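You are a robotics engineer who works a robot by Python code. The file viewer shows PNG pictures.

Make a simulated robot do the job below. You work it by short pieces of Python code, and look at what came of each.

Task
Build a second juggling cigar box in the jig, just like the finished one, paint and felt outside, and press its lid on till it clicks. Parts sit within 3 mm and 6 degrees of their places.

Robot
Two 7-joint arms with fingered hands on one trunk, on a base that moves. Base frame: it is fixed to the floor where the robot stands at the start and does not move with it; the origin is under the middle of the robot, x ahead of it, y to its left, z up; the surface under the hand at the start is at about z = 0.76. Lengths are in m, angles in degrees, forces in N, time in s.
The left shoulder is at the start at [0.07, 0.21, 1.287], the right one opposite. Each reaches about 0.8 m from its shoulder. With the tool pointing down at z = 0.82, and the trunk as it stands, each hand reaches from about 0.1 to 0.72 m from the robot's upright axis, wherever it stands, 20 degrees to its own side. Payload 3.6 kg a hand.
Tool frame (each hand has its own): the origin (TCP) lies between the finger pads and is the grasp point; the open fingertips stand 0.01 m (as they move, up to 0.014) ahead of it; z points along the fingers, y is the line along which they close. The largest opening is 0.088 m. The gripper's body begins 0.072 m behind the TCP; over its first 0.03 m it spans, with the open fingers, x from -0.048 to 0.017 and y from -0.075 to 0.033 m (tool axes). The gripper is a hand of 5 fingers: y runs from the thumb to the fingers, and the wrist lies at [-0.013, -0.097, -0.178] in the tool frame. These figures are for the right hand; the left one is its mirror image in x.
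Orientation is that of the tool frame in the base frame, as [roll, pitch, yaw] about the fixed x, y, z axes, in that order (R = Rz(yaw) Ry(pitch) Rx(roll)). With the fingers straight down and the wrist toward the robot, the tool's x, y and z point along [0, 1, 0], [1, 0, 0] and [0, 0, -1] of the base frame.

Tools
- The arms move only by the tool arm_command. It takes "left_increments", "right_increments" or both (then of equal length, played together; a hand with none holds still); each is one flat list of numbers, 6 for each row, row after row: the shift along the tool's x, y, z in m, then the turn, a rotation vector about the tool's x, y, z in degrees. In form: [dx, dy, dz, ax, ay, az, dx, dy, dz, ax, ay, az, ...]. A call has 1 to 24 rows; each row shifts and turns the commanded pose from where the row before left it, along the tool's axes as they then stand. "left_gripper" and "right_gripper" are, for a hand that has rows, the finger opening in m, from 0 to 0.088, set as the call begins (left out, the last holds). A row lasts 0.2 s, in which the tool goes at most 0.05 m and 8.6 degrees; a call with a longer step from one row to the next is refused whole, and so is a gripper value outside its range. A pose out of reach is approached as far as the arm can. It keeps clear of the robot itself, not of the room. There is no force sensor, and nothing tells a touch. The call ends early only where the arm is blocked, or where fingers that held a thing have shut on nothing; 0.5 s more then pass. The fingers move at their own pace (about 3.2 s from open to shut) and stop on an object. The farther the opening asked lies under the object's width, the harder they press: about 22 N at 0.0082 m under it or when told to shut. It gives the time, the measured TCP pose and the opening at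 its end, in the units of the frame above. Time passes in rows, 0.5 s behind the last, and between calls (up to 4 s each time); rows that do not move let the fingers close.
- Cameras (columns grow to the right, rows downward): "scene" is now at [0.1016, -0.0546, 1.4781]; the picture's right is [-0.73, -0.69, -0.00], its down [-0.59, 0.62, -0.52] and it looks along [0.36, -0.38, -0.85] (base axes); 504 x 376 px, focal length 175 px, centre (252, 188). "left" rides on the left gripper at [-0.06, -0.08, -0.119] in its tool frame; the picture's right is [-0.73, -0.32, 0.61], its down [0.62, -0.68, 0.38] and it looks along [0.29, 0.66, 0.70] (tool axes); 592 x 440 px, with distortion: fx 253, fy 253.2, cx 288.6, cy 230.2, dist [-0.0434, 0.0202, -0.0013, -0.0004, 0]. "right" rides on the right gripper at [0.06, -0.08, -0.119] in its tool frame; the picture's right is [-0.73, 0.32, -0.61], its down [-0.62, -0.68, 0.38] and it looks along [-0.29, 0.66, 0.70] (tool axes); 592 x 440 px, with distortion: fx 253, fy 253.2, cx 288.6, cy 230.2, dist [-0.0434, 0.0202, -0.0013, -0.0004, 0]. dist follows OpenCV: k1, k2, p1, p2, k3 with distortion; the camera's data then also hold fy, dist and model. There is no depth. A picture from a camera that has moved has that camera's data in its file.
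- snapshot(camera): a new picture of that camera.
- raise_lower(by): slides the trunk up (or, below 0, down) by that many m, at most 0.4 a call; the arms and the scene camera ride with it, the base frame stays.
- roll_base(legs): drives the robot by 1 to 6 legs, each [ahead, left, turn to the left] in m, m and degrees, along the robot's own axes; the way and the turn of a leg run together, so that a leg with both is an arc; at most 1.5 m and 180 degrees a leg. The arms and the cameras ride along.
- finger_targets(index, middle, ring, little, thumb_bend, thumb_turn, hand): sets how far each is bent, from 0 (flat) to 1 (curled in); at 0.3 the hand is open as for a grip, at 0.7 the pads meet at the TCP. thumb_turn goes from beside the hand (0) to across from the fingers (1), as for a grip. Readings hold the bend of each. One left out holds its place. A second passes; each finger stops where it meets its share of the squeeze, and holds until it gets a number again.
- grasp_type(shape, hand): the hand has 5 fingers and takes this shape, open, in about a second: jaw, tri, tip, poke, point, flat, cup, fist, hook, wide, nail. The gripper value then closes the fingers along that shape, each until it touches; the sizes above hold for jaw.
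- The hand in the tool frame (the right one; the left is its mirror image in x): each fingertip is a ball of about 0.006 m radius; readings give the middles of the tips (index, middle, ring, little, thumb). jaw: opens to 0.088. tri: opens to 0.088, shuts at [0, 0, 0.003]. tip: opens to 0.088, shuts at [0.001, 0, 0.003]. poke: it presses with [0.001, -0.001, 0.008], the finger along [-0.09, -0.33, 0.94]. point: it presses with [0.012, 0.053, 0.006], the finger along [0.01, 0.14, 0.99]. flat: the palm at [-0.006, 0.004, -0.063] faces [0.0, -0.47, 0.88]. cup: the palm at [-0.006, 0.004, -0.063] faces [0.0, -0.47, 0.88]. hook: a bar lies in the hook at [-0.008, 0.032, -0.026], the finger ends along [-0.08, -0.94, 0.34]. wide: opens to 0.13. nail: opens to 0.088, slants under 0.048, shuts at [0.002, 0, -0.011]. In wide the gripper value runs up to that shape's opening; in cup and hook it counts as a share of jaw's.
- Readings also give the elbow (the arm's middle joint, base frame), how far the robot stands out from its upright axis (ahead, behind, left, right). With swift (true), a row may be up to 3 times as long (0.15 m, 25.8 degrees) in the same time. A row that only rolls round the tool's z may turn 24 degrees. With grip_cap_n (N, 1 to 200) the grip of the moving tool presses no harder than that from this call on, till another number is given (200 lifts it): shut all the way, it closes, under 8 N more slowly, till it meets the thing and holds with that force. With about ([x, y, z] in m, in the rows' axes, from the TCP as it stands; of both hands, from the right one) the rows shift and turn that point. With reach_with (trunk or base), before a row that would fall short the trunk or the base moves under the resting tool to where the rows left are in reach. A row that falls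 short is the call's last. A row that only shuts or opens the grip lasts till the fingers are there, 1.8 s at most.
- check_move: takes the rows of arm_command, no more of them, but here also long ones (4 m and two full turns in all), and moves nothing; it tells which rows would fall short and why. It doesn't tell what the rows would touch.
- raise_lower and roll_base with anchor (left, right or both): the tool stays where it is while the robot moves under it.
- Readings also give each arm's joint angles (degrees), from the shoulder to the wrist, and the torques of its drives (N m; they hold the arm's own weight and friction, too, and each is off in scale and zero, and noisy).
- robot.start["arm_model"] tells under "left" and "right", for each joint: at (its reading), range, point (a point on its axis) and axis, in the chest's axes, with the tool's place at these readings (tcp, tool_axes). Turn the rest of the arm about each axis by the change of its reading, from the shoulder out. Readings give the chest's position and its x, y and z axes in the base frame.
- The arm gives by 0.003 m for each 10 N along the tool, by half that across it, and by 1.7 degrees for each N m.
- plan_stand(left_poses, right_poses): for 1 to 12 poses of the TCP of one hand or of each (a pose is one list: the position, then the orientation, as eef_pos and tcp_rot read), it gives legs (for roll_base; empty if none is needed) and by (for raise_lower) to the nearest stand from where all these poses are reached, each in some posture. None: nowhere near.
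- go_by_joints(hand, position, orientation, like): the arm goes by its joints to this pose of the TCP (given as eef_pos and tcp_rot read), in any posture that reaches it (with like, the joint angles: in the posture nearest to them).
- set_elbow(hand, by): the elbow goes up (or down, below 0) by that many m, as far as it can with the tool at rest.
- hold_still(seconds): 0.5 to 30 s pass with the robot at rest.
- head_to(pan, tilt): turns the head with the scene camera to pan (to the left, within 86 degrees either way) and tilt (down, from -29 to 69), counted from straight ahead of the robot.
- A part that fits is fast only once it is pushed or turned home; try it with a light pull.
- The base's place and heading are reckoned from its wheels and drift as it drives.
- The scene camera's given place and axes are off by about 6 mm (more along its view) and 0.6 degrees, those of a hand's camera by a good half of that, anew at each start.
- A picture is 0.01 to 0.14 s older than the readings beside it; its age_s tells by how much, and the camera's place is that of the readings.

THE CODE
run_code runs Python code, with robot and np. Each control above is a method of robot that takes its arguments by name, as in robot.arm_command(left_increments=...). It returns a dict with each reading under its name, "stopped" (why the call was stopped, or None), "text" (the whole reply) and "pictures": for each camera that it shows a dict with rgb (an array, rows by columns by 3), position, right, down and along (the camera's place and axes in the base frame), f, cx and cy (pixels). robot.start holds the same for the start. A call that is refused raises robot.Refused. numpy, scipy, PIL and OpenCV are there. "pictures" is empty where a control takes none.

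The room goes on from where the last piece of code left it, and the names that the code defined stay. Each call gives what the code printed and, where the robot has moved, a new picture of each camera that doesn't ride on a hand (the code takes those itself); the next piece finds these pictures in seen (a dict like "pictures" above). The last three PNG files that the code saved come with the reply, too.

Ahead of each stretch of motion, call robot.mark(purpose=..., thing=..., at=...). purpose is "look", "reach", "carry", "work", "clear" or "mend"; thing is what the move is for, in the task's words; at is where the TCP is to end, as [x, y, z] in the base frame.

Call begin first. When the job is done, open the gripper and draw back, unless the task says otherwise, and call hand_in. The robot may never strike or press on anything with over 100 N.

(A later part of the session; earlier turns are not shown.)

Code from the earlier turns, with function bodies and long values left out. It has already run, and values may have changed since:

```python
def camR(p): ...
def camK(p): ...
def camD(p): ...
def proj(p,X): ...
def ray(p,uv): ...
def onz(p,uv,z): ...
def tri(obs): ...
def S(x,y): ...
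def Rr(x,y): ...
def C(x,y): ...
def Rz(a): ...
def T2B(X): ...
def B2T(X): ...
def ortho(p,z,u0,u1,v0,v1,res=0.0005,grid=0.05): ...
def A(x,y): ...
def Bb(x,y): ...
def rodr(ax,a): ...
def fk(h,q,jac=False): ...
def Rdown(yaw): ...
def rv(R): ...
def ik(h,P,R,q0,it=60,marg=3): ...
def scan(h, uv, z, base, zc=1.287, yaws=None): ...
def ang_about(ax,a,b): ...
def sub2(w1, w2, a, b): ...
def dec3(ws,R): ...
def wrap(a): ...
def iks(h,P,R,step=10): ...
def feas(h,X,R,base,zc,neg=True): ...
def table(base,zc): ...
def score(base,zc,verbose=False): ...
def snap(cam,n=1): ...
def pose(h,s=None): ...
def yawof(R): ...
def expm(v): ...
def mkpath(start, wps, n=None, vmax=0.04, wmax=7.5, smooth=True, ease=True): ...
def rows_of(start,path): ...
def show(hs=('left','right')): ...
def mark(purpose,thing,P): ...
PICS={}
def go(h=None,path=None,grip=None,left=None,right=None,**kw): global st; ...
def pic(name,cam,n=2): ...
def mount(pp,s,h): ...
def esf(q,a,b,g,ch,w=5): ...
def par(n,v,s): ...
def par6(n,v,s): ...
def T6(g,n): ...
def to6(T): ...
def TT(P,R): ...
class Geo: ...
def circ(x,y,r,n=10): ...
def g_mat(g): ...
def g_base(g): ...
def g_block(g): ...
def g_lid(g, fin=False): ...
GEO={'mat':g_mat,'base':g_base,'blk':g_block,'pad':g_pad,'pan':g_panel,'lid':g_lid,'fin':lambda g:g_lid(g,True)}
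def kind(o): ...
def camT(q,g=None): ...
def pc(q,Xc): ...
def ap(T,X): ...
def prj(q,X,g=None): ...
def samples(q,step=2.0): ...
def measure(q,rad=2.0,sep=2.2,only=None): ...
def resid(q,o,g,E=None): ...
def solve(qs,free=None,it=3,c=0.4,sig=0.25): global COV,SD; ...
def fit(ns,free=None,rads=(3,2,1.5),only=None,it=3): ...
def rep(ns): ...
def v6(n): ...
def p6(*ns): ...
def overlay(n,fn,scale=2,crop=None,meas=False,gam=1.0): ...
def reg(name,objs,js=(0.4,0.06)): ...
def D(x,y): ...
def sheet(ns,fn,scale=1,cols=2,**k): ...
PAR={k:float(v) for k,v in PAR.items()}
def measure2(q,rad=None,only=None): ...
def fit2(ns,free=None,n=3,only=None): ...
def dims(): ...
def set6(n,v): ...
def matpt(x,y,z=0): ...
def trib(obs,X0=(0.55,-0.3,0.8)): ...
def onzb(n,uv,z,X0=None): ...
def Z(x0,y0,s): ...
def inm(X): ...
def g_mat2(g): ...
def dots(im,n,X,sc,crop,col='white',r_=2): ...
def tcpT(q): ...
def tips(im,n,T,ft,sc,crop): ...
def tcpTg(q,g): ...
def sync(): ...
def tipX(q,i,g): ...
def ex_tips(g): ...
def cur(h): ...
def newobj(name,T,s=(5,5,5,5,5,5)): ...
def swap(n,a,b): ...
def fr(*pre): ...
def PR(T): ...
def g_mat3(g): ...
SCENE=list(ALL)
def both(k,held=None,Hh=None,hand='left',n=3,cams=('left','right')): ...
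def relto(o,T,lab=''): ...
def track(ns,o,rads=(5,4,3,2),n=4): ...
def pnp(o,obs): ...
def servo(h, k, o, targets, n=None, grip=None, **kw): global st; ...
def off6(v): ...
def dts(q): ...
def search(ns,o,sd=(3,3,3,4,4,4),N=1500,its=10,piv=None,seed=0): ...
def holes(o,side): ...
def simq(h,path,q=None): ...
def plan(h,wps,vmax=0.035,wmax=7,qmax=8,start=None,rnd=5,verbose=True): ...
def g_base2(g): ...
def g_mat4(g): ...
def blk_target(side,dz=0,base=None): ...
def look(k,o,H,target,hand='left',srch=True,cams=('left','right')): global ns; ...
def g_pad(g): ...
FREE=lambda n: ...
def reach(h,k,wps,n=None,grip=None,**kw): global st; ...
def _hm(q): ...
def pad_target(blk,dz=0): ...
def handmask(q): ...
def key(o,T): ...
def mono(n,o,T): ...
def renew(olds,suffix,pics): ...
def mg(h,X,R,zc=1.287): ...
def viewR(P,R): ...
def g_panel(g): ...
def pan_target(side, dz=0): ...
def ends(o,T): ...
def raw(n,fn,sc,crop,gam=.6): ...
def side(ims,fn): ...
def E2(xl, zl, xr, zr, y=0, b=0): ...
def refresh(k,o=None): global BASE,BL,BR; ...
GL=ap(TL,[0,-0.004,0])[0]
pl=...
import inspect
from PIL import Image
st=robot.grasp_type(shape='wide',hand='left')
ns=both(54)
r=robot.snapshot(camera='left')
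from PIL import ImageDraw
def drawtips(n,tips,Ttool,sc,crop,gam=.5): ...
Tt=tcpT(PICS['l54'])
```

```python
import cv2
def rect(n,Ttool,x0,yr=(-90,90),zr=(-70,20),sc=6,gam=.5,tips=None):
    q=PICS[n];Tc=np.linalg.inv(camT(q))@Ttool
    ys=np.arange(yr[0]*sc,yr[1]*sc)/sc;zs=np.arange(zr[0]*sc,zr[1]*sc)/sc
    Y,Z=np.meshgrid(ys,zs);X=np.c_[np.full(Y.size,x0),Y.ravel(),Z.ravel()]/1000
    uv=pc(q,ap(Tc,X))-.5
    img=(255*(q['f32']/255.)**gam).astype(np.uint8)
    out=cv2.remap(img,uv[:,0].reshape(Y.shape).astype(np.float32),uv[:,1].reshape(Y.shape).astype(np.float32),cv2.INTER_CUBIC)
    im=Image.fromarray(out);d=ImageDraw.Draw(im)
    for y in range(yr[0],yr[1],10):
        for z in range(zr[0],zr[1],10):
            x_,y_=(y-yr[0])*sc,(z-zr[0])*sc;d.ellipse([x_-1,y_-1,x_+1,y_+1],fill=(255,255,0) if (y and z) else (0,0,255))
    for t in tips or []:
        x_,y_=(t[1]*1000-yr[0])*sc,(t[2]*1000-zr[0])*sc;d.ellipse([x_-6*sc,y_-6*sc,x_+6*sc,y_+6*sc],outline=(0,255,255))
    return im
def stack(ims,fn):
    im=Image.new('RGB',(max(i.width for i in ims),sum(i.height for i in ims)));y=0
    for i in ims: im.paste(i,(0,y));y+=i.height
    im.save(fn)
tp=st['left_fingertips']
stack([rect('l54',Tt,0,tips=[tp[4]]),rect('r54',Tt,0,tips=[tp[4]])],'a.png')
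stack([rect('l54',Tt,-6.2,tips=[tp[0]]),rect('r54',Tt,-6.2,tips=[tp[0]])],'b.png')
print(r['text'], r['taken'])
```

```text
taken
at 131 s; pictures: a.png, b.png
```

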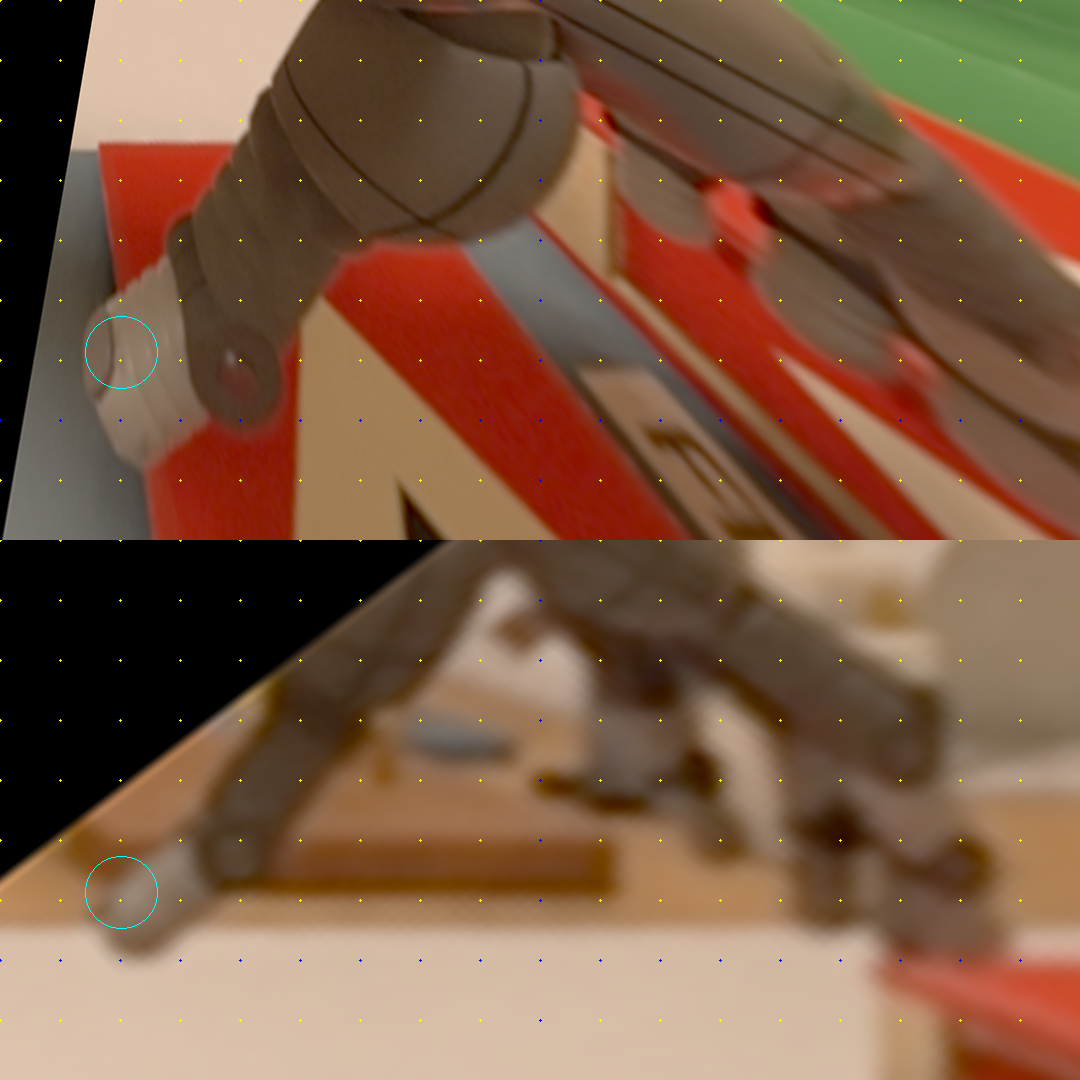

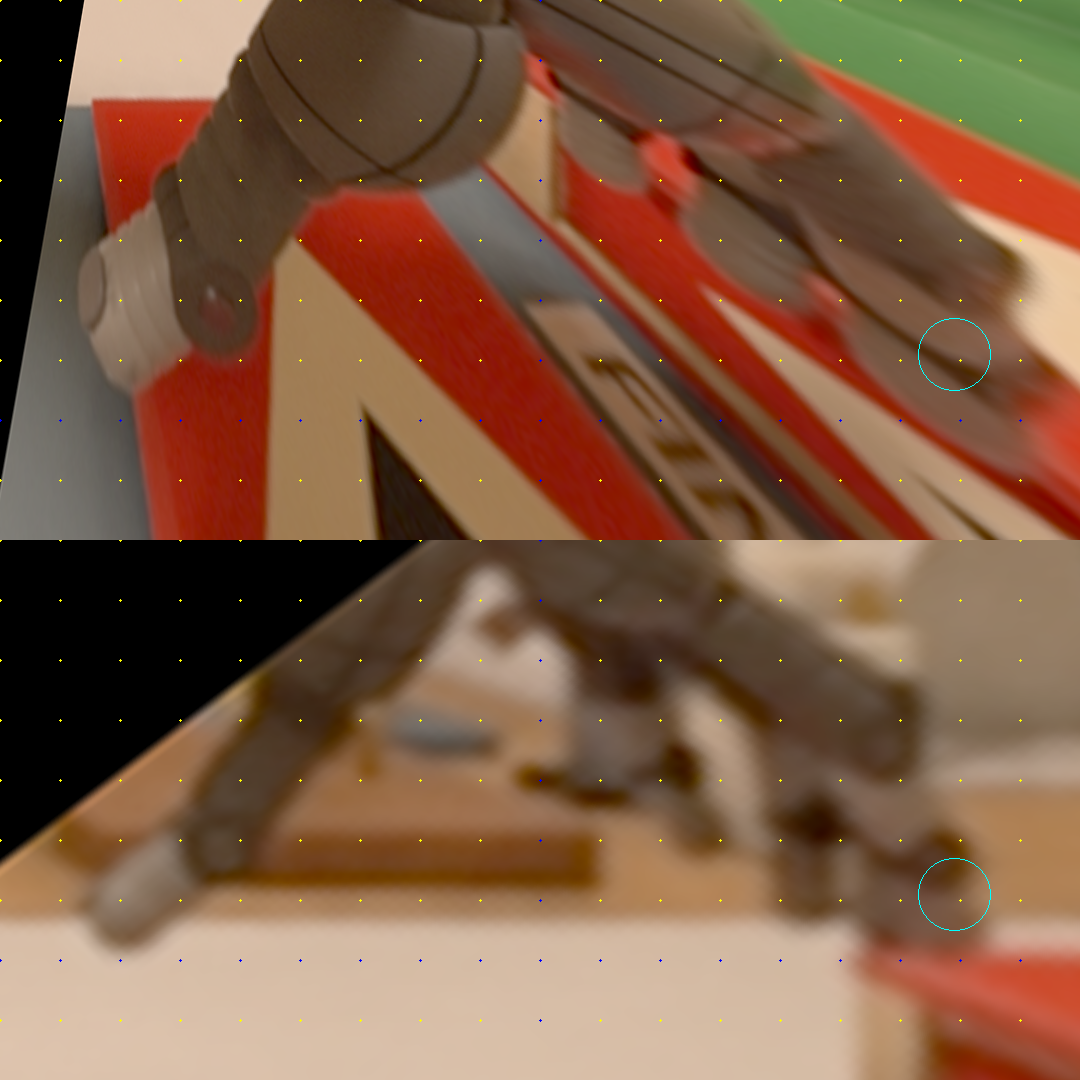

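```python
seen_=set();D=[]
for n,q in PICS.items():
    s=q.get('st')
    if not s: continue
    for h in('left','right'):
        if h+'_bend' not in s: continue
        key=(s[h+'_shape'],tuple(s[h+'_bend']))
        if key in seen_: continue
        seen_.add(key);t=np.array(s[h+'_fingertips'])*1000
        if h=='right': t[:,0]*=-1
        D.append((s[h+'_shape'],s[h+'_width'],s[h+'_bend'],t))
for d in sorted(D,key=lambda d:d[1]): print(d[0],d[1],d[2],np.round(d[3],1).tolist())
```

```text
tri 0.0 [0.68, 0.7, 0.99, 1.0, 0.7, 1.0] [[-5.3, 4.5, 4.4], [8.1, 5.8, 2.9], [21.4, -6.1, -52.3], [29.6, -6.7, -56.3], [1.3, -6.3, 2.0]]
tri 0.0 [0.69, 0.7, 1.0, 1.0, 0.7, 1.0] [[-5.3, 4.5, 4.4], [8.1, 5.8, 2.9], [22.0, -4.1, -55.0], [30.8, -5.1, -58.7], [1.3, -6.3, 2.0]]
tri 0.0 [0.7, 0.7, 1.0, 1.0, 0.7, 1.0] [[-5.5, 4.1, 4.0], [7.6, 4.6, 3.4], [22.0, -4.1, -55.0], [30.8, -5.1, -58.7], [2.2, -6.8, 3.7]]
tri 0.0 [0.7, 0.7, 1.0, 1.0, 0.69, 1.0] [[-8.2, 3.3, 2.9], [7.6, 6.2, 2.3], [22.0, -4.1, -55.0], [30.8, -5.1, -58.7], [2.3, -7.2, 1.9]]
tri 0.0 [0.69, 0.7, 0.99, 1.0, 0.69, 1.0] [[-6.3, 4.2, 3.9], [5.8, 4.6, 2.8], [21.2, -5.4, -50.4], [29.7, -6.7, -56.6], [-0.2, -7.6, 1.7]]
tri 0.0054 [0.66, 0.68, 0.99, 1.0, 0.67, 1.0] [[-8.1, 8.3, 3.6], [6.7, 9.2, 2.6], [21.6, -6.0, -51.9], [30.4, -7.2, -56.4], [0.0, -11.4, 2.8]]
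tri 0.0056 [0.67, 0.67, 1.0, 1.0, 0.67, 1.0] [[-8.1, 8.3, 3.6], [6.7, 9.2, 2.6], [20.9, -3.9, -54.0], [30.0, -5.0, -59.2], [0.0, -11.4, 2.8]]
tri 0.0072 [0.69, 0.68, 1.0, 1.0, 0.65, 1.0] [[-6.8, 7.0, 2.2], [8.2, 9.1, 2.6], [21.7, -3.7, -54.6], [30.0, -4.8, -58.8], [1.5, -11.4, 2.8]]
tri 0.0075 [0.7, 0.68, 1.0, 1.0, 0.65, 1.0] [[-6.8, 7.0, 2.2], [8.2, 7.7, 3.1], [21.7, -3.7, -54.6], [30.0, -4.8, -58.8], [1.5, -11.4, 2.8]]
tri 0.0079 [0.69, 0.68, 1.0, 1.0, 0.64, 1.0] [[-6.8, 7.0, 2.2], [5.9, 8.9, 2.8], [21.7, -3.7, -54.6], [30.0, -4.8, -58.8], [1.2, -11.5, 2.2]]
tri 0.008 [0.68, 0.68, 1.0, 1.0, 0.64, 1.0] [[-6.9, 8.1, 2.9], [7.0, 8.1, 2.8], [21.7, -3.7, -54.6], [30.0, -4.8, -58.8], [-0.5, -11.1, 2.2]]
tri 0.0082 [0.69, 0.67, 1.0, 1.0, 0.64, 1.0] [[-6.8, 7.0, 2.2], [7.1, 9.3, 3.2], [21.7, -3.7, -54.6], [30.0, -4.8, -58.8], [1.2, -11.5, 2.2]]
tri 0.0085 [0.68, 0.68, 0.99, 1.0, 0.64, 1.0] [[-6.9, 8.1, 2.9], [7.0, 8.1, 2.8], [22.3, -6.3, -50.9], [29.7, -7.3, -55.4], [-0.5, -11.1, 2.2]]
jaw 0.012 [0.63, 0.66, 0.65, 0.68, 0.63, 1.0] [[-4.6, 11.6, 4.1], [8.6, 10.6, 1.8], [23.3, 11.1, 0.7], [37.1, 10.5, -10.2], [-0.6, -15.8, 3.4]]
jaw 0.0121 [0.63, 0.66, 0.65, 0.67, 0.63, 1.0] [[-4.6, 11.6, 4.1], [8.6, 10.6, 1.8], [21.8, 12.2, -0.1], [34.6, 12.4, -11.0], [-0.6, -15.8, 3.4]]
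jaw 0.0126 [0.63, 0.66, 0.65, 0.67, 0.62, 1.0] [[-4.8, 12.7, 3.9], [8.6, 11.0, 2.1], [23.8, 12.5, 0.0], [36.0, 10.6, -10.1], [-0.6, -15.8, 3.4]]
jaw 0.0127 [0.62, 0.71, 0.65, 0.68, 0.63, 1.0] [[-7.5, 14.2, 4.5], [8.3, 6.4, 1.1], [23.8, 12.5, 0.0], [35.3, 10.4, -10.0], [-2.0, -12.4, 1.8]]
jaw 0.0128 [0.63, 0.67, 0.65, 0.68, 0.62, 1.0] [[-5.0, 13.2, 3.3], [9.2, 10.4, 1.9], [23.8, 12.5, 0.0], [37.1, 10.5, -10.2], [-0.6, -15.8, 3.4]]
jaw 0.0156 [0.62, 0.64, 0.66, 0.67, 0.62, 1.0] [[-4.6, 15.4, 3.0], [9.1, 13.2, 3.0], [22.7, 11.1, 0.0], [36.3, 10.3, -10.7], [-2.2, -13.0, 1.9]]
jaw 0.0159 [0.64, 0.64, 0.65, 0.67, 0.62, 1.0] [[-4.5, 13.2, 2.9], [8.8, 13.8, 2.2], [22.7, 11.7, 0.4], [36.5, 12.2, -10.9], [0.9, -13.7, 1.4]]
jaw 0.0161 [0.63, 0.64, 0.65, 0.67, 0.62, 1.0] [[-5.7, 14.2, 2.6], [9.4, 13.2, 3.1], [22.7, 11.7, 0.4], [36.5, 12.2, -10.9], [0.2, -14.2, 2.8]]
tri 0.0184 [0.6, 0.61, 0.95, 0.96, 0.62, 1.0] [[-6.9, 16.0, 3.2], [7.0, 16.0, 2.5], [21.1, -5.5, -45.8], [31.0, -7.0, -52.8], [-0.1, -17.5, 3.6]]
tri 0.0191 [0.59, 0.6, 0.96, 0.97, 0.61, 1.0] [[-8.6, 16.8, 3.7], [7.2, 17.7, 3.2], [21.1, -6.9, -47.9], [32.0, -6.7, -52.4], [-0.2, -17.8, 3.6]]
tri 0.0207 [0.58, 0.6, 0.95, 0.97, 0.62, 1.0] [[-7.7, 17.3, 4.7], [6.5, 17.1, 3.1], [21.3, -5.9, -46.7], [31.0, -7.0, -52.8], [-0.1, -17.5, 3.6]]
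tri 0.021 [0.59, 0.61, 0.95, 0.96, 0.61, 1.0] [[-7.9, 17.4, 4.5], [8.0, 15.8, 2.6], [20.4, -6.2, -45.8], [31.5, -7.2, -52.5], [0.2, -17.2, 3.1]]
tri 0.0212 [0.58, 0.59, 0.95, 0.96, 0.61, 1.0] [[-6.8, 18.0, 3.9], [7.1, 17.2, 3.4], [21.3, -5.6, -47.5], [32.0, -6.7, -52.4], [0.4, -19.4, 3.1]]
tri 0.0226 [0.58, 0.59, 0.96, 0.97, 0.59, 1.0] [[-7.5, 17.9, 4.1], [7.1, 18.5, 3.8], [20.8, -5.4, -48.4], [31.0, -6.5, -51.8], [0.2, -18.8, 3.8]]
tri 0.0266 [0.57, 0.57, 0.95, 0.96, 0.58, 1.0] [[-7.4, 19.6, 3.5], [7.1, 20.0, 3.3], [21.0, -6.3, -47.0], [30.8, -6.8, -51.8], [-0.4, -21.7, 3.3]]
tri 0.0284 [0.57, 0.57, 0.95, 0.96, 0.57, 1.0] [[-7.7, 20.8, 2.0], [6.1, 20.6, 3.2], [20.8, -6.0, -45.9], [30.8, -7.3, -51.7], [-0.2, -19.8, 2.0]]
jaw 0.0351 [0.54, 0.54, 0.54, 0.55, 0.54, 1.0] [[-5.0, 23.4, 2.8], [8.8, 22.9, 2.8], [22.5, 24.1, -0.7], [36.2, 24.5, -10.6], [0.3, -24.0, 2.5]]
jaw 0.0355 [0.53, 0.54, 0.54, 0.54, 0.51, 1.0] [[-4.5, 24.2, 4.6], [9.0, 24.1, 3.0], [22.7, 24.2, 0.2], [36.5, 25.6, -9.5], [0.0, -24.5, 1.3]]
jaw 0.0388 [0.52, 0.53, 0.53, 0.53, 0.53, 1.0] [[-4.8, 24.3, 2.4], [9.8, 25.4, 2.8], [23.4, 25.8, 0.0], [36.2, 27.0, -11.1], [-0.4, -26.0, 1.5]]
jaw 0.0389 [0.53, 0.53, 0.53, 0.53, 0.52, 1.0] [[-4.8, 24.8, 3.3], [8.8, 24.6, 3.3], [22.6, 24.7, 0.1], [36.7, 26.9, -10.5], [-0.2, -25.7, 2.2]]
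jaw 0.0448 [0.49, 0.5, 0.5, 0.5, 0.5, 1.0] [[-5.0, 27.9, 3.2], [8.2, 28.2, 2.7], [23.5, 29.2, 0.6], [35.6, 31.2, -10.0], [0.5, -28.7, 3.2]]
jaw 0.0879 [0.3, 0.3, 0.3, 0.3, 0.3, 0.97] [[-4.6, 49.3, 1.9], [8.7, 49.4, 2.2], [22.8, 50.8, 0.2], [36.1, 47.9, -16.0], [-0.4, -49.7, 0.9]]
wide 0.1268 [0.15, 0.19, 0.16, 0.12, 0.0, 1.0] [[-6.2, 69.1, -11.0], [9.0, 66.8, -7.7], [24.5, 66.8, -11.1], [40.0, 57.1, -24.1], [0.3, -69.7, -11.2]]
at 131 s; pictures: none, as the robot has not moved
```

```python
c=[(n,q['cam'],q['st'].get('left_width'),q['st'].get('right_width')) for n,q in PICS.items() if q.get('st') and max(q['st'].get('left_width',0),q['st'].get('right_width',0))>0.08]
print(c)
ims=[]
for n,cam,wl,wr in c:
    if cam in('left','right') and (wl if cam=='left' else wr)>0.08 and (len(ims)<1 or n=='l54'):
        q=PICS[n]
        try:
            ims.append(rect(n,tcpT(q),-8 if cam=='left' else 8,tips=[q['st'][cam+'_fingertips'][i] for i in(0,4)]));print(n)
        except Exception as e: print(n,'err',e)
stack(ims,'a.png')
```

```text
[('l1', 'left', 0.0879, 0.0878), ('s0', 'scene', 0.0879, 0.0878), ('l0', 'left', 0.0879, 0.0878), ('r0', 'right', 0.0879, 0.0878), ('s1', 'scene', 0.0879, 0.0878), ('l54', 'left', 0.1268, 0.0184), ('r54', 'right', 0.1268, 0.0184)]
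l1
l54
at 131 s; pictures: a.png
```

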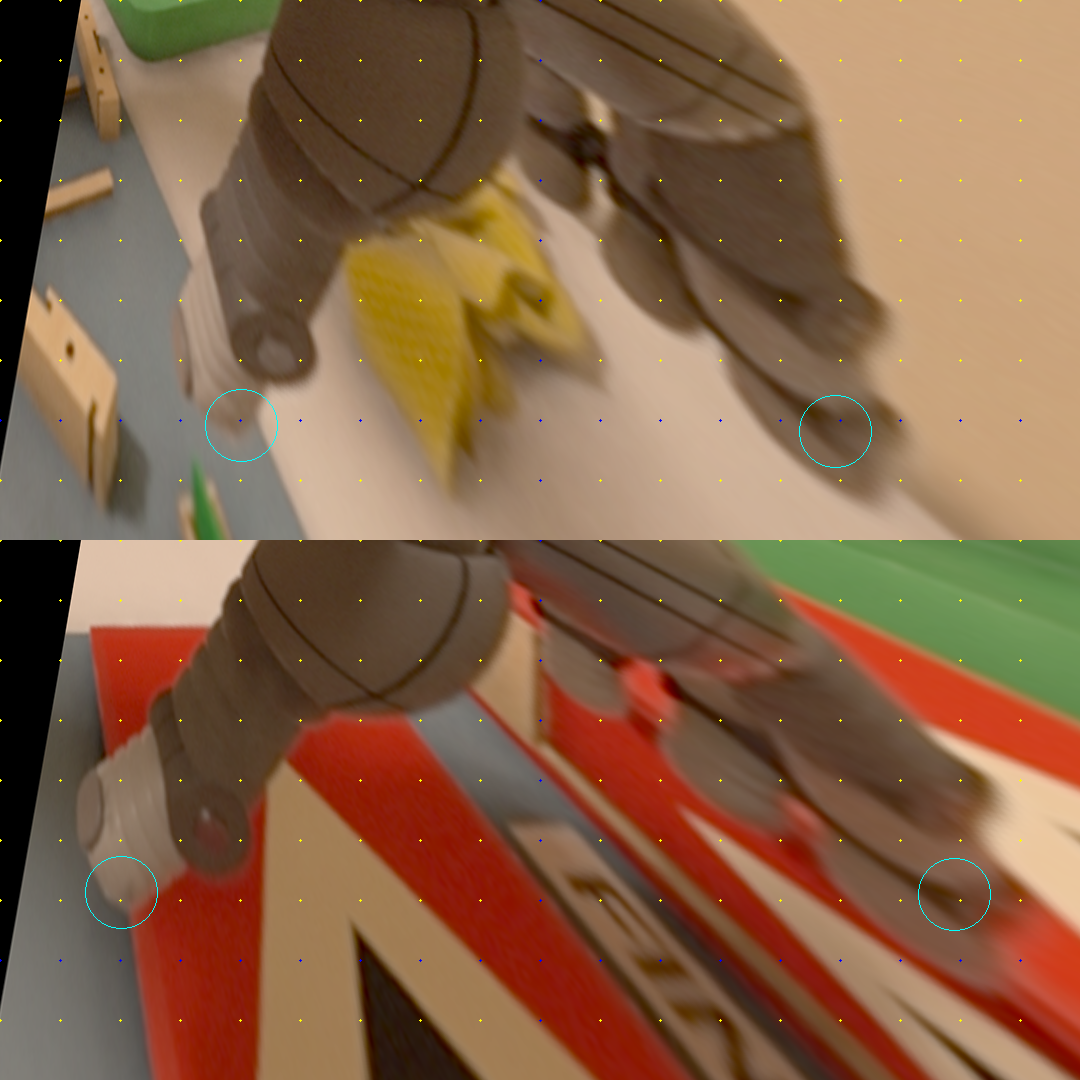

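```python
st=robot.finger_targets(index=0.05,middle=0.08,ring=0.03,little=0.0,thumb_bend=0.23,thumb_turn=1.0,hand='left')
show(['left']);print(st['left_fingertips'],st['left_bend'],st['left_shape'])
ns=both(55)
fit(ns,fr(*['J'+n for n in ns]),rads=(3,2),only=SCENE)
Tt=tcpT(PICS['l55']);tp=st['left_fingertips'];print(PR(Tt))
stack([rect('l55',Tt,-8,yr=(-80,100),tips=tp[:3]+[tp[4]]),rect('r55',Tt,-4,yr=(-80,100),tips=tp[:3]+[tp[4]])],'a.png')
drawtips('l55',np.array(tp)+[0,0,0.004],Tt,4,(150,140,380,410)).save('b.png')
```

```text
t 132.1 stopped None chest [0.0014, -0.3364, 1.2875]
left [0.5157 0.0209 0.8401] yaw 0.6 z [-0.      0.0035 -1.    ] w 0.1197 q [-43.5, 39.7, 16.9, 117.5, 24.4, -43.9, 27.7] tau [0.29, 6.27, 6.07, 2.5, -0.16, 0.54, 0.08]
[[-0.0092, 0.0782, -0.0174], [0.0091, 0.0699, -0.0041], [0.0275, 0.076, -0.0137], [0.0444, 0.0641, -0.0296], [-0.0004, -0.0568, -0.001]] [0.02, 0.16, 0.07, 0.0, 0.28, 0.98] fingers
(array([0.5157, 0.0217, 0.8404]), array([[-0.0124,  0.9999, -0.0009],
       [ 0.9999,  0.0124,  0.0018],
       [ 0.0018, -0.0009, -1.    ]]))
at 132 s; pictures: scene, a.png, b.png
```

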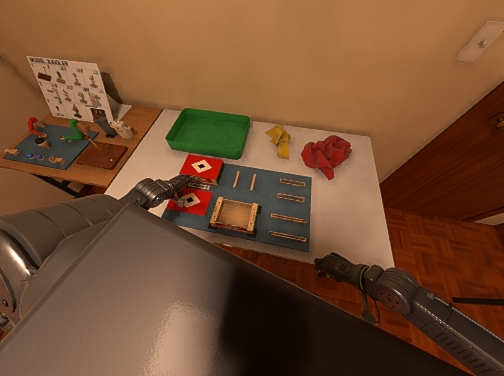

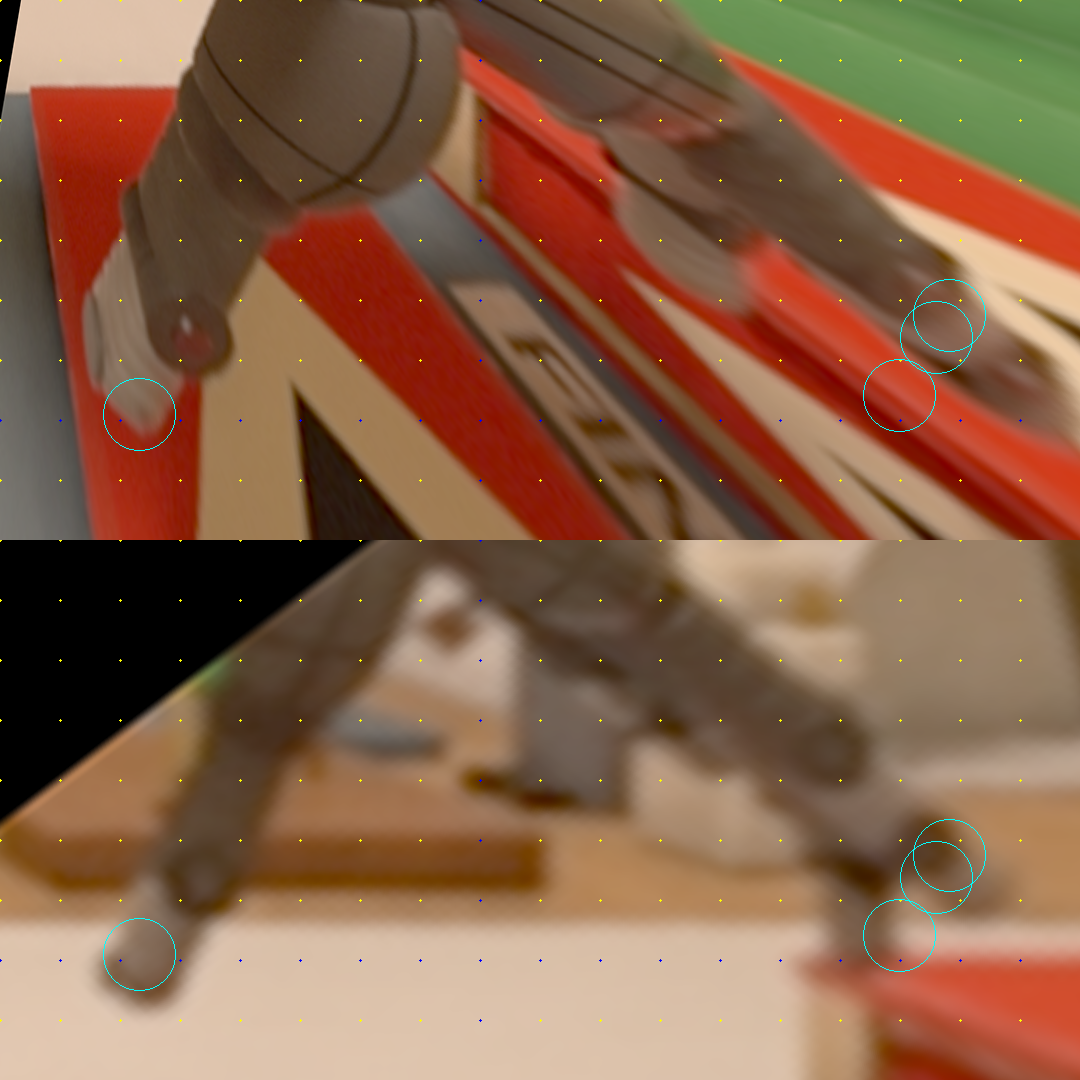

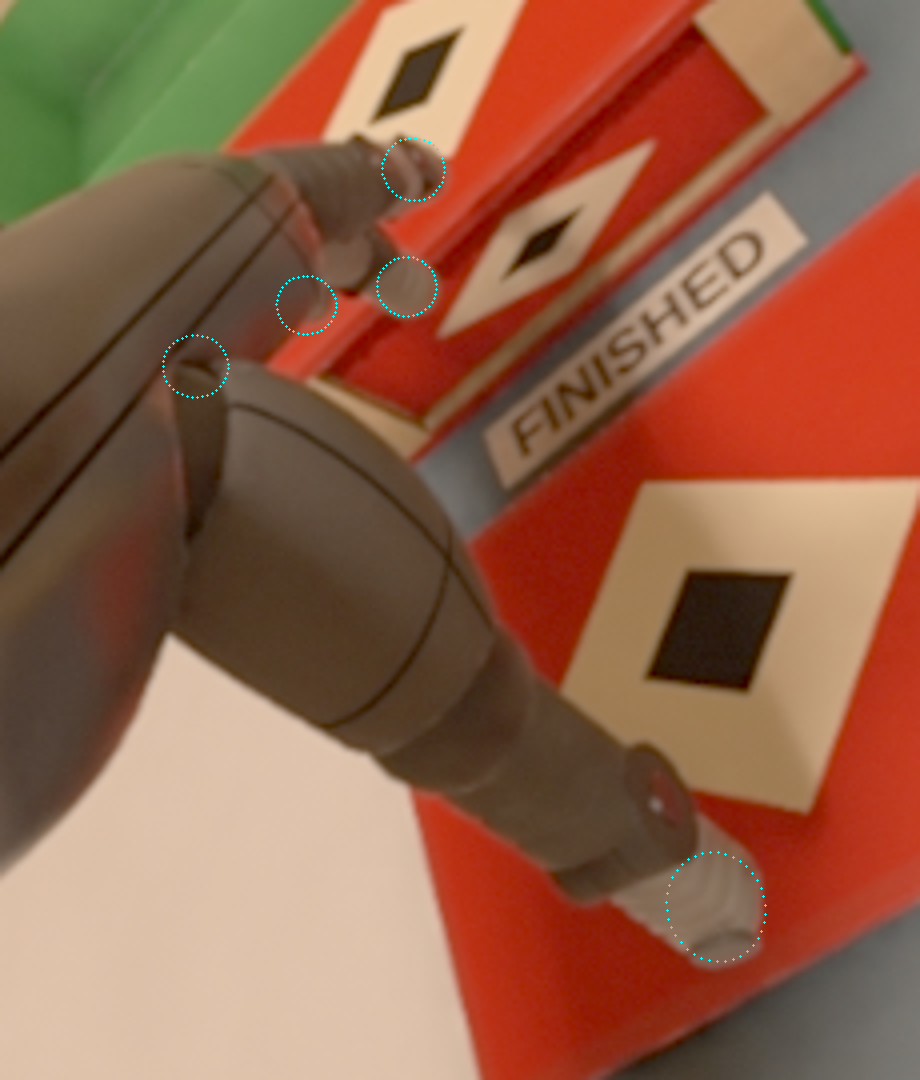

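```python
print(st['text'])
ns=both(56)
fit(ns,fr(*['J'+n for n in ns]),rads=(3,2),only=SCENE)
Tt=tcpT(PICS['l56'])
stack([rect('r55',Tt,9,yr=(-80,100),tips=tp[:3]+[tp[4]]),rect('r56',Tt,9,yr=(-80,100),tips=tp[:3]+[tp[4]])],'a.png')
drawtips('l56',np.array(tp)+[0,0,0.004],Tt,4,(150,140,380,410)).save('b.png')
```

```text
t: 132.1
left_eef_pos: [0.4889, -0.1653, 0.8401]
left_tcp_rot: [-180.0, -0.2, 69.6]
left_width: 0.1197
left_shape: fingers
left_bend: [0.02, 0.16, 0.07, 0.0, 0.28, 0.98]
left_fingertips: [[-0.0092, 0.0782, -0.0174], [0.0091, 0.0699, -0.0041], [0.0275, 0.076, -0.0137], [0.0444, 0.0641, -0.0296], [-0.0004, -0.0568, -0.001]]
left_joint angles: [-43.5, 39.7, 16.9, 117.5, 24.4, -43.9, 27.7]
left_joint torques: [0.29, 6.27, 6.07, 2.5, -0.16, 0.54, 0.08]
left_elbow: [0.1722, 0.0459, 1.1007]
right_eef_pos: [0.1245, -0.6131, 0.8546]
right_tcp_rot: [-179.9, 0.0, 134.1]
right_width: 0.0184
right_shape: tri
right_bend: [0.6, 0.61, 0.95, 0.96, 0.62, 1.0]
right_fingertips: [[0.0069, 0.016, 0.0032], [-0.007, 0.016, 0.0025], [-0.0211, -0.0055, -0.0458], [-0.031, -0.007, -0.0528], [0.0001, -0.0175, 0.0036]]
right_joint angles: [15.1, 68.7, -67.4, 128.2, 53.7, -33.8, -23.6]
right_joint torques: [6.23, 6.88, 2.42, 3.16, 0.18, 0.56, 0.03]
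right_elbow: [-0.174, -0.8046, 1.1587]
trunk travel left (down, up): [-0.823, 0.117]
robot x, y, heading: [0.0024, -0.3362, -34.0]
stands out: [0.397, 0.267, 0.482, 0.556]
chest position: [0.0014, -0.3364, 1.2875]
chest axes: [[0.8301, -0.5576, -0.0006], [0.5576, 0.8301, -0.0002], [0.0006, -0.0002, 1.0]]
head pan, tilt: [25.0, 60.1]
at 132 s; pictures: a.png, b.png
```

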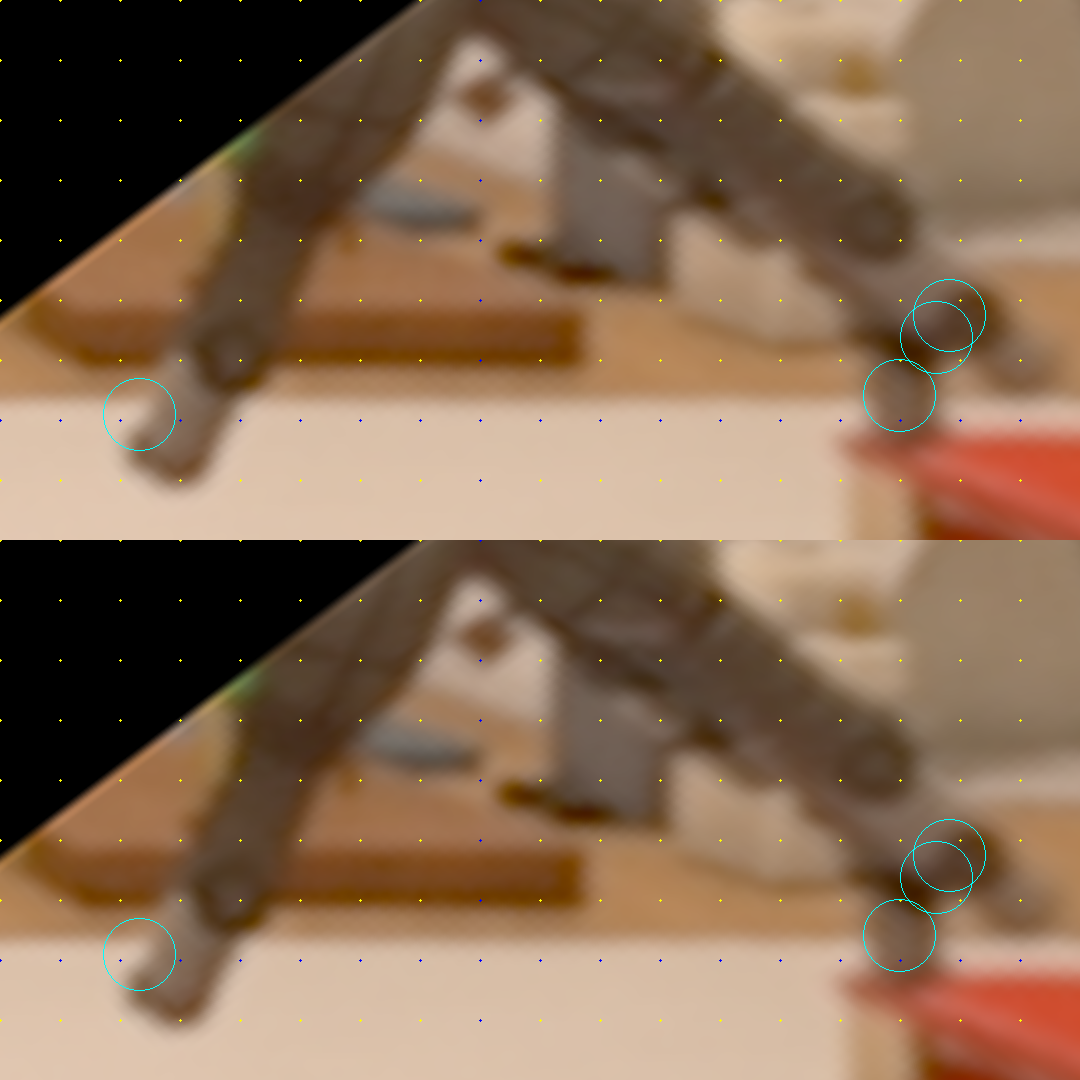

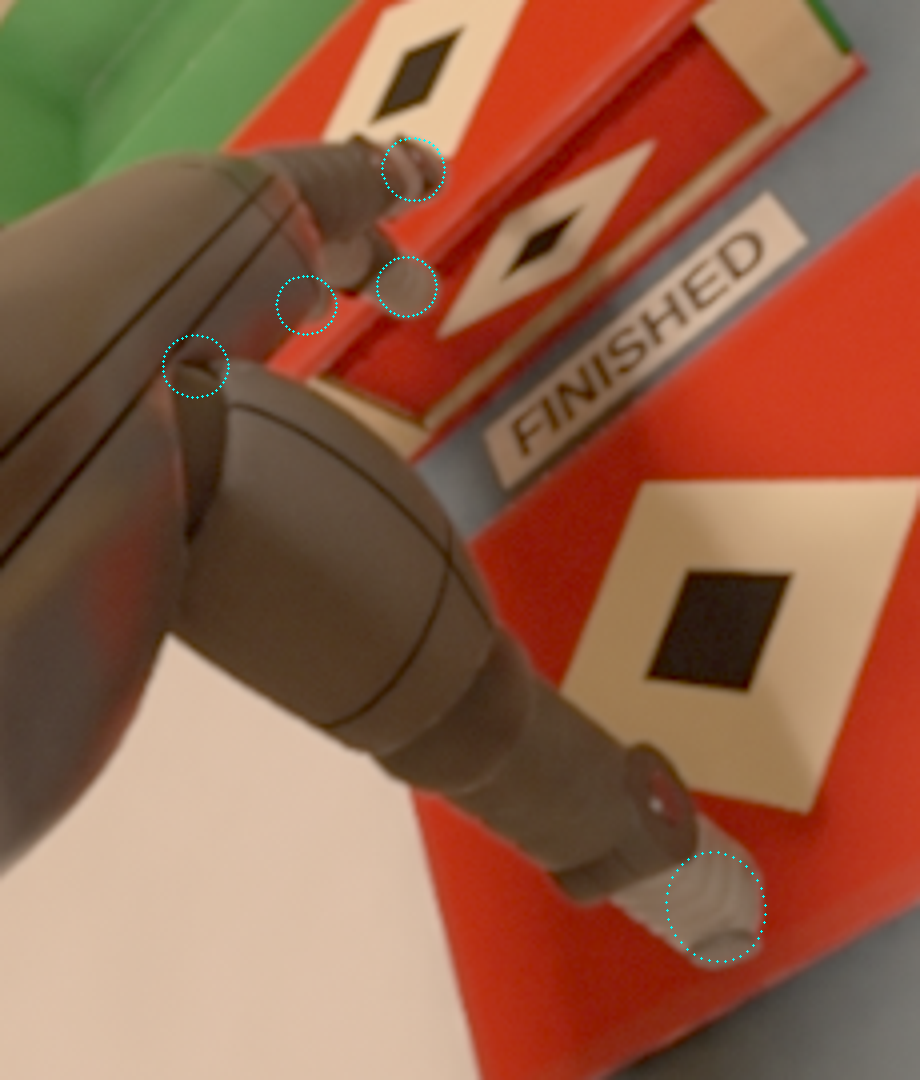

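```python
st=robot.finger_targets(middle=0.04,thumb_bend=0.21,hand='left')
show(['left']);print(st['left_fingertips'],st['left_bend'],st['left_shape'])
ns=both(57)
fit(ns,fr(*['J'+n for n in ns]),rads=(3,2),only=SCENE)
Tt=tcpT(PICS['l57']);tp=st['left_fingertips'];print(PR(Tt))
stack([rect('r57',Tt,0,yr=(-80,100),tips=[tp[4]]),rect('r57',Tt,9,yr=(-80,100),tips=tp[:3])],'a.png')
drawtips('l57',np.array(tp)+[0,0,0.004],Tt,4,(150,140,380,410)).save('b.png')
```

```text
t 133.6 stopped None chest [0.0014, -0.3364, 1.2875]
left [0.5157 0.0209 0.84  ] yaw 0.7 z [-0.      0.0035 -1.    ] w 0.1207 q [-43.5, 39.7, 16.9, 117.5, 24.4, -43.9, 27.7] tau [0.18, 6.52, 5.85, 2.71, -0.21, 0.58, 0.08]
[[-0.0092, 0.0782, -0.0174], [0.0081, 0.0834, -0.0117], [0.0272, 0.0783, -0.0171], [0.0454, 0.0653, -0.0329], [-0.0004, -0.0568, -0.001]] [0.02, 0.05, 0.05, 0.0, 0.27, 0.99] fingers
(array([0.5157, 0.0217, 0.8404]), array([[-0.0125,  0.9999, -0.0009],
       [ 0.9999,  0.0125,  0.0018],
       [ 0.0018, -0.0008, -1.    ]]))
at 134 s; pictures: scene, a.png, b.png
```

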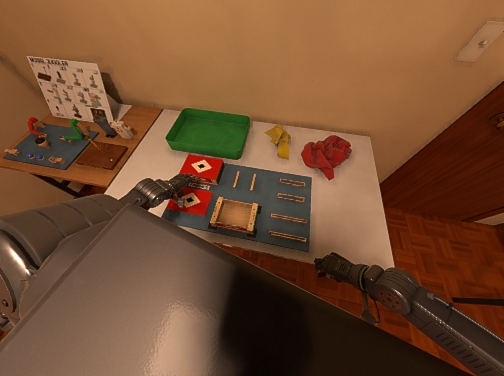

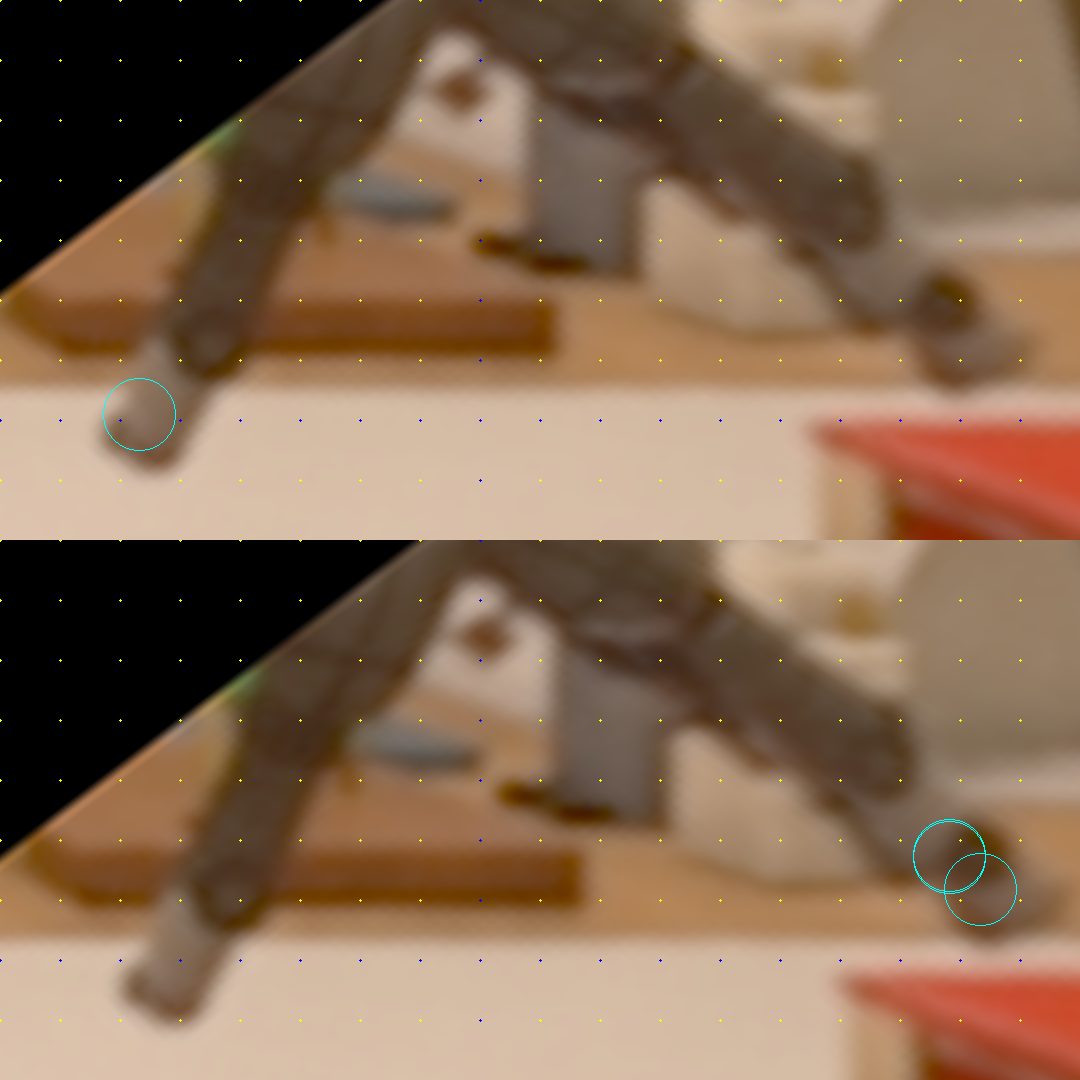

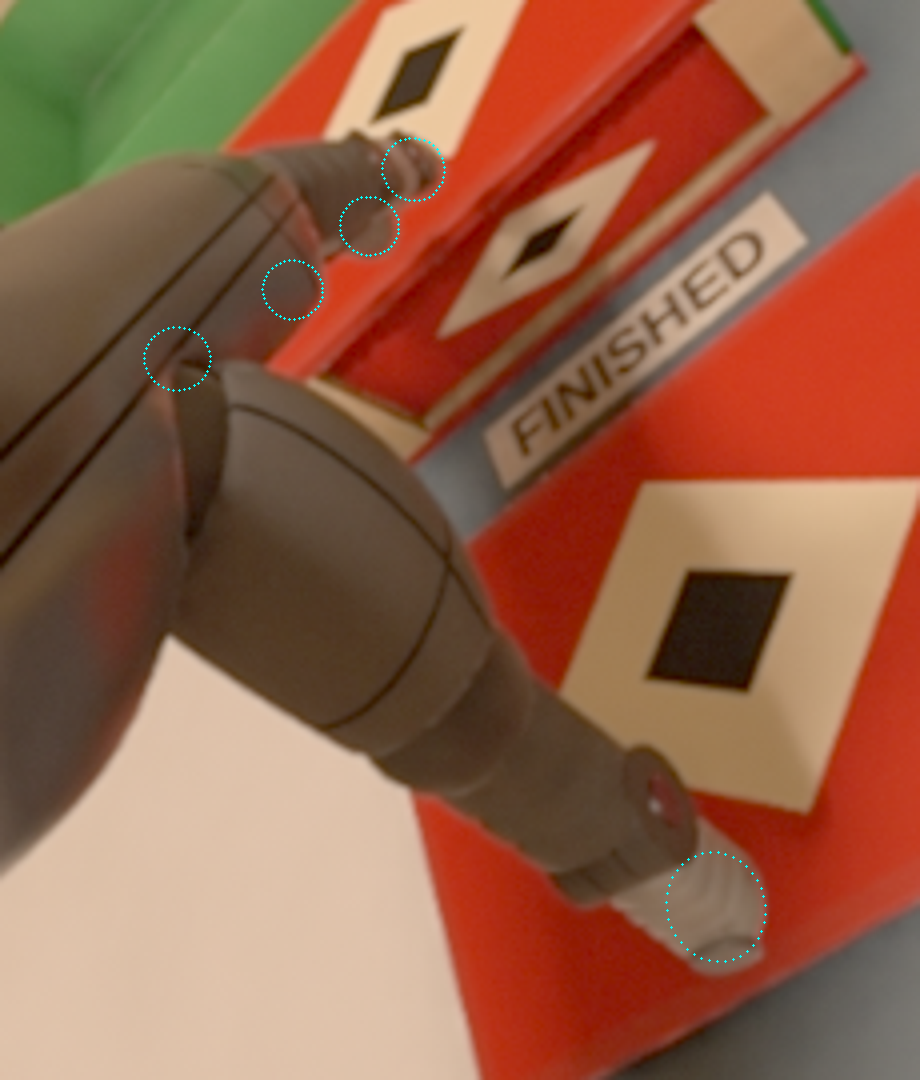

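```python
p6('lid');newobj('lid_57',T6(PAR.get,'lid'),(1,1,.3,0,0,.5))
for n in ns: swap(n,'lid','lid_57')
SCENE[SCENE.index('lid')]='lid_57'
fit2(ns,fr('lid_57',*['J'+n for n in ns]),3);p6('lid_57')
t=np.radians(4.4);c,s=np.cos(t),np.sin(t)
HL=TT(np.array([4.2,-46.7+57.2*c,1-57.2*s])/1000,np.array([[0,c,-s],[1,0,0],[0,-s,-c]]).T)
TG=T6(PAR.get,'lid_57')@np.linalg.inv(HL);PG,RG=PR(TG);print(PG,RG[:,2])
print(ap(TG,np.array(tp)+[0,0,.004])*1000)
mark('reach','lid',PG)
reach('left',57,[(PG+[0,0,0.028],RG),(PG+[0,0,0.0005],RG)],n=6)
ns=both(58)
fit(ns,fr(*['J'+n for n in ns]),rads=(3,2),only=SCENE);fit2(ns,fr(*['J'+n for n in ns]),2)
Tt=tcpT(PICS['l58']);tp=st['left_fingertips'];print(tp,st['left_bend']);print(to6(np.linalg.inv(TG)@Tt))
print(ap(np.linalg.inv(T6(PAR.get,'lid_57'))@Tt,np.array(tp)+[0,0,.004])*1000)
overlay('l58','a.png',2,gam=.6)
```

```text
lid [515.17  26.1  780.72   0.     0.     0.75] +- [0 0 0 0 0 0]
  lid_57 [515.42  26.31 780.2    0.     0.     0.91] +- [0.07 0.07 0.1  0.   0.   0.08]
[0.5049 0.0219 0.7776] [-0.0767 -0.0012 -0.9971]
[[584.0568  13.9975 784.979 ]
 [588.5289  31.3707 778.8969]
 [583.5556  50.3941 784.6722]
 [571.5186  68.4053 801.423 ]
 [448.0739  20.6395 778.9844]]
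t 135.3 stopped None chest [0.0015, -0.3364, 1.2875]
left [0.5043 0.0221 0.7791] yaw 0.7 z [-0.0803  0.0042 -0.9968] w 0.1207 q [-37.8, 38.0, 9.2, 106.6, 23.3, -40.4, 25.3] tau [1.16, 6.24, 5.04, 2.34, -0.21, 0.42, 0.1]
[[-0.0092, 0.0782, -0.0174], [0.0081, 0.0834, -0.0117], [0.0272, 0.0783, -0.0171], [0.0454, 0.0637, -0.031], [-0.0004, -0.0568, -0.001]] [0.02, 0.05, 0.05, 0.0, 0.27, 0.99]
[ 0.4236 -0.0345 -0.904  -0.04    0.3328  0.181 ]
[[ 68.4327 -13.3012   5.6832]
 [ 73.2466   4.0151  -0.2995]
 [ 68.6404  23.0994   5.5785]
 [ 55.2046  41.2645  20.6489]
 [-67.3908  -3.9794  -0.3571]]
at 135 s; pictures: scene, a.png
```

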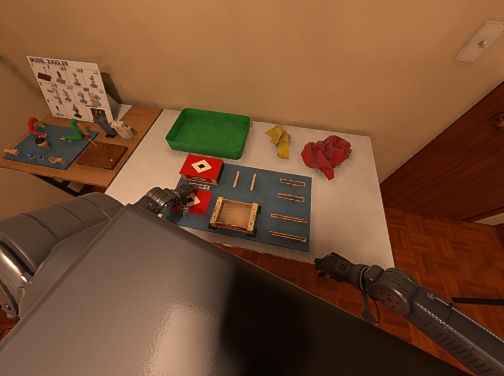

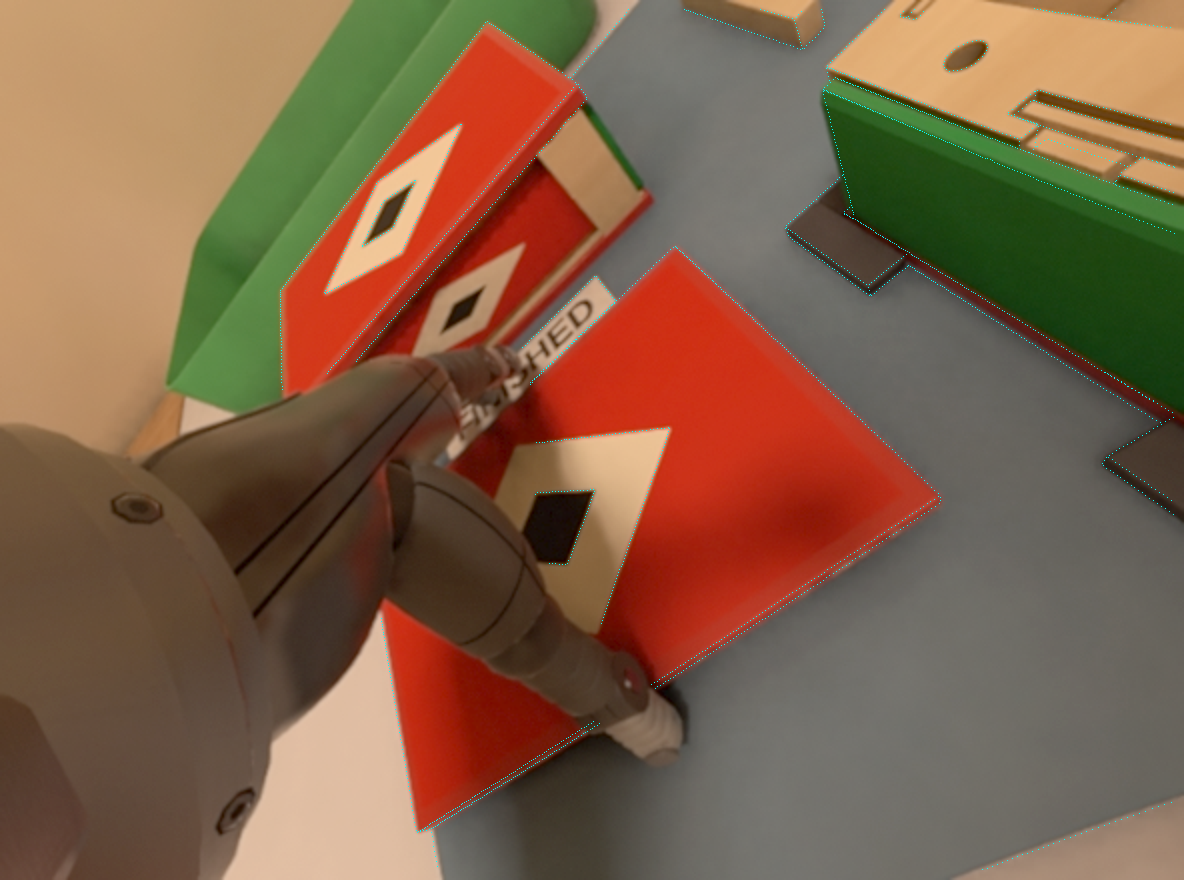

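```python
raw('l58','a.png',6,(270,230,480,400),.6)
raw('l58','b.png',10,(200,150,300,240),.6)
raw('r58','c.png',8,(280,0,400,100),.6)
```

```text
at 135 s; pictures: a.png, b.png, c.png
```

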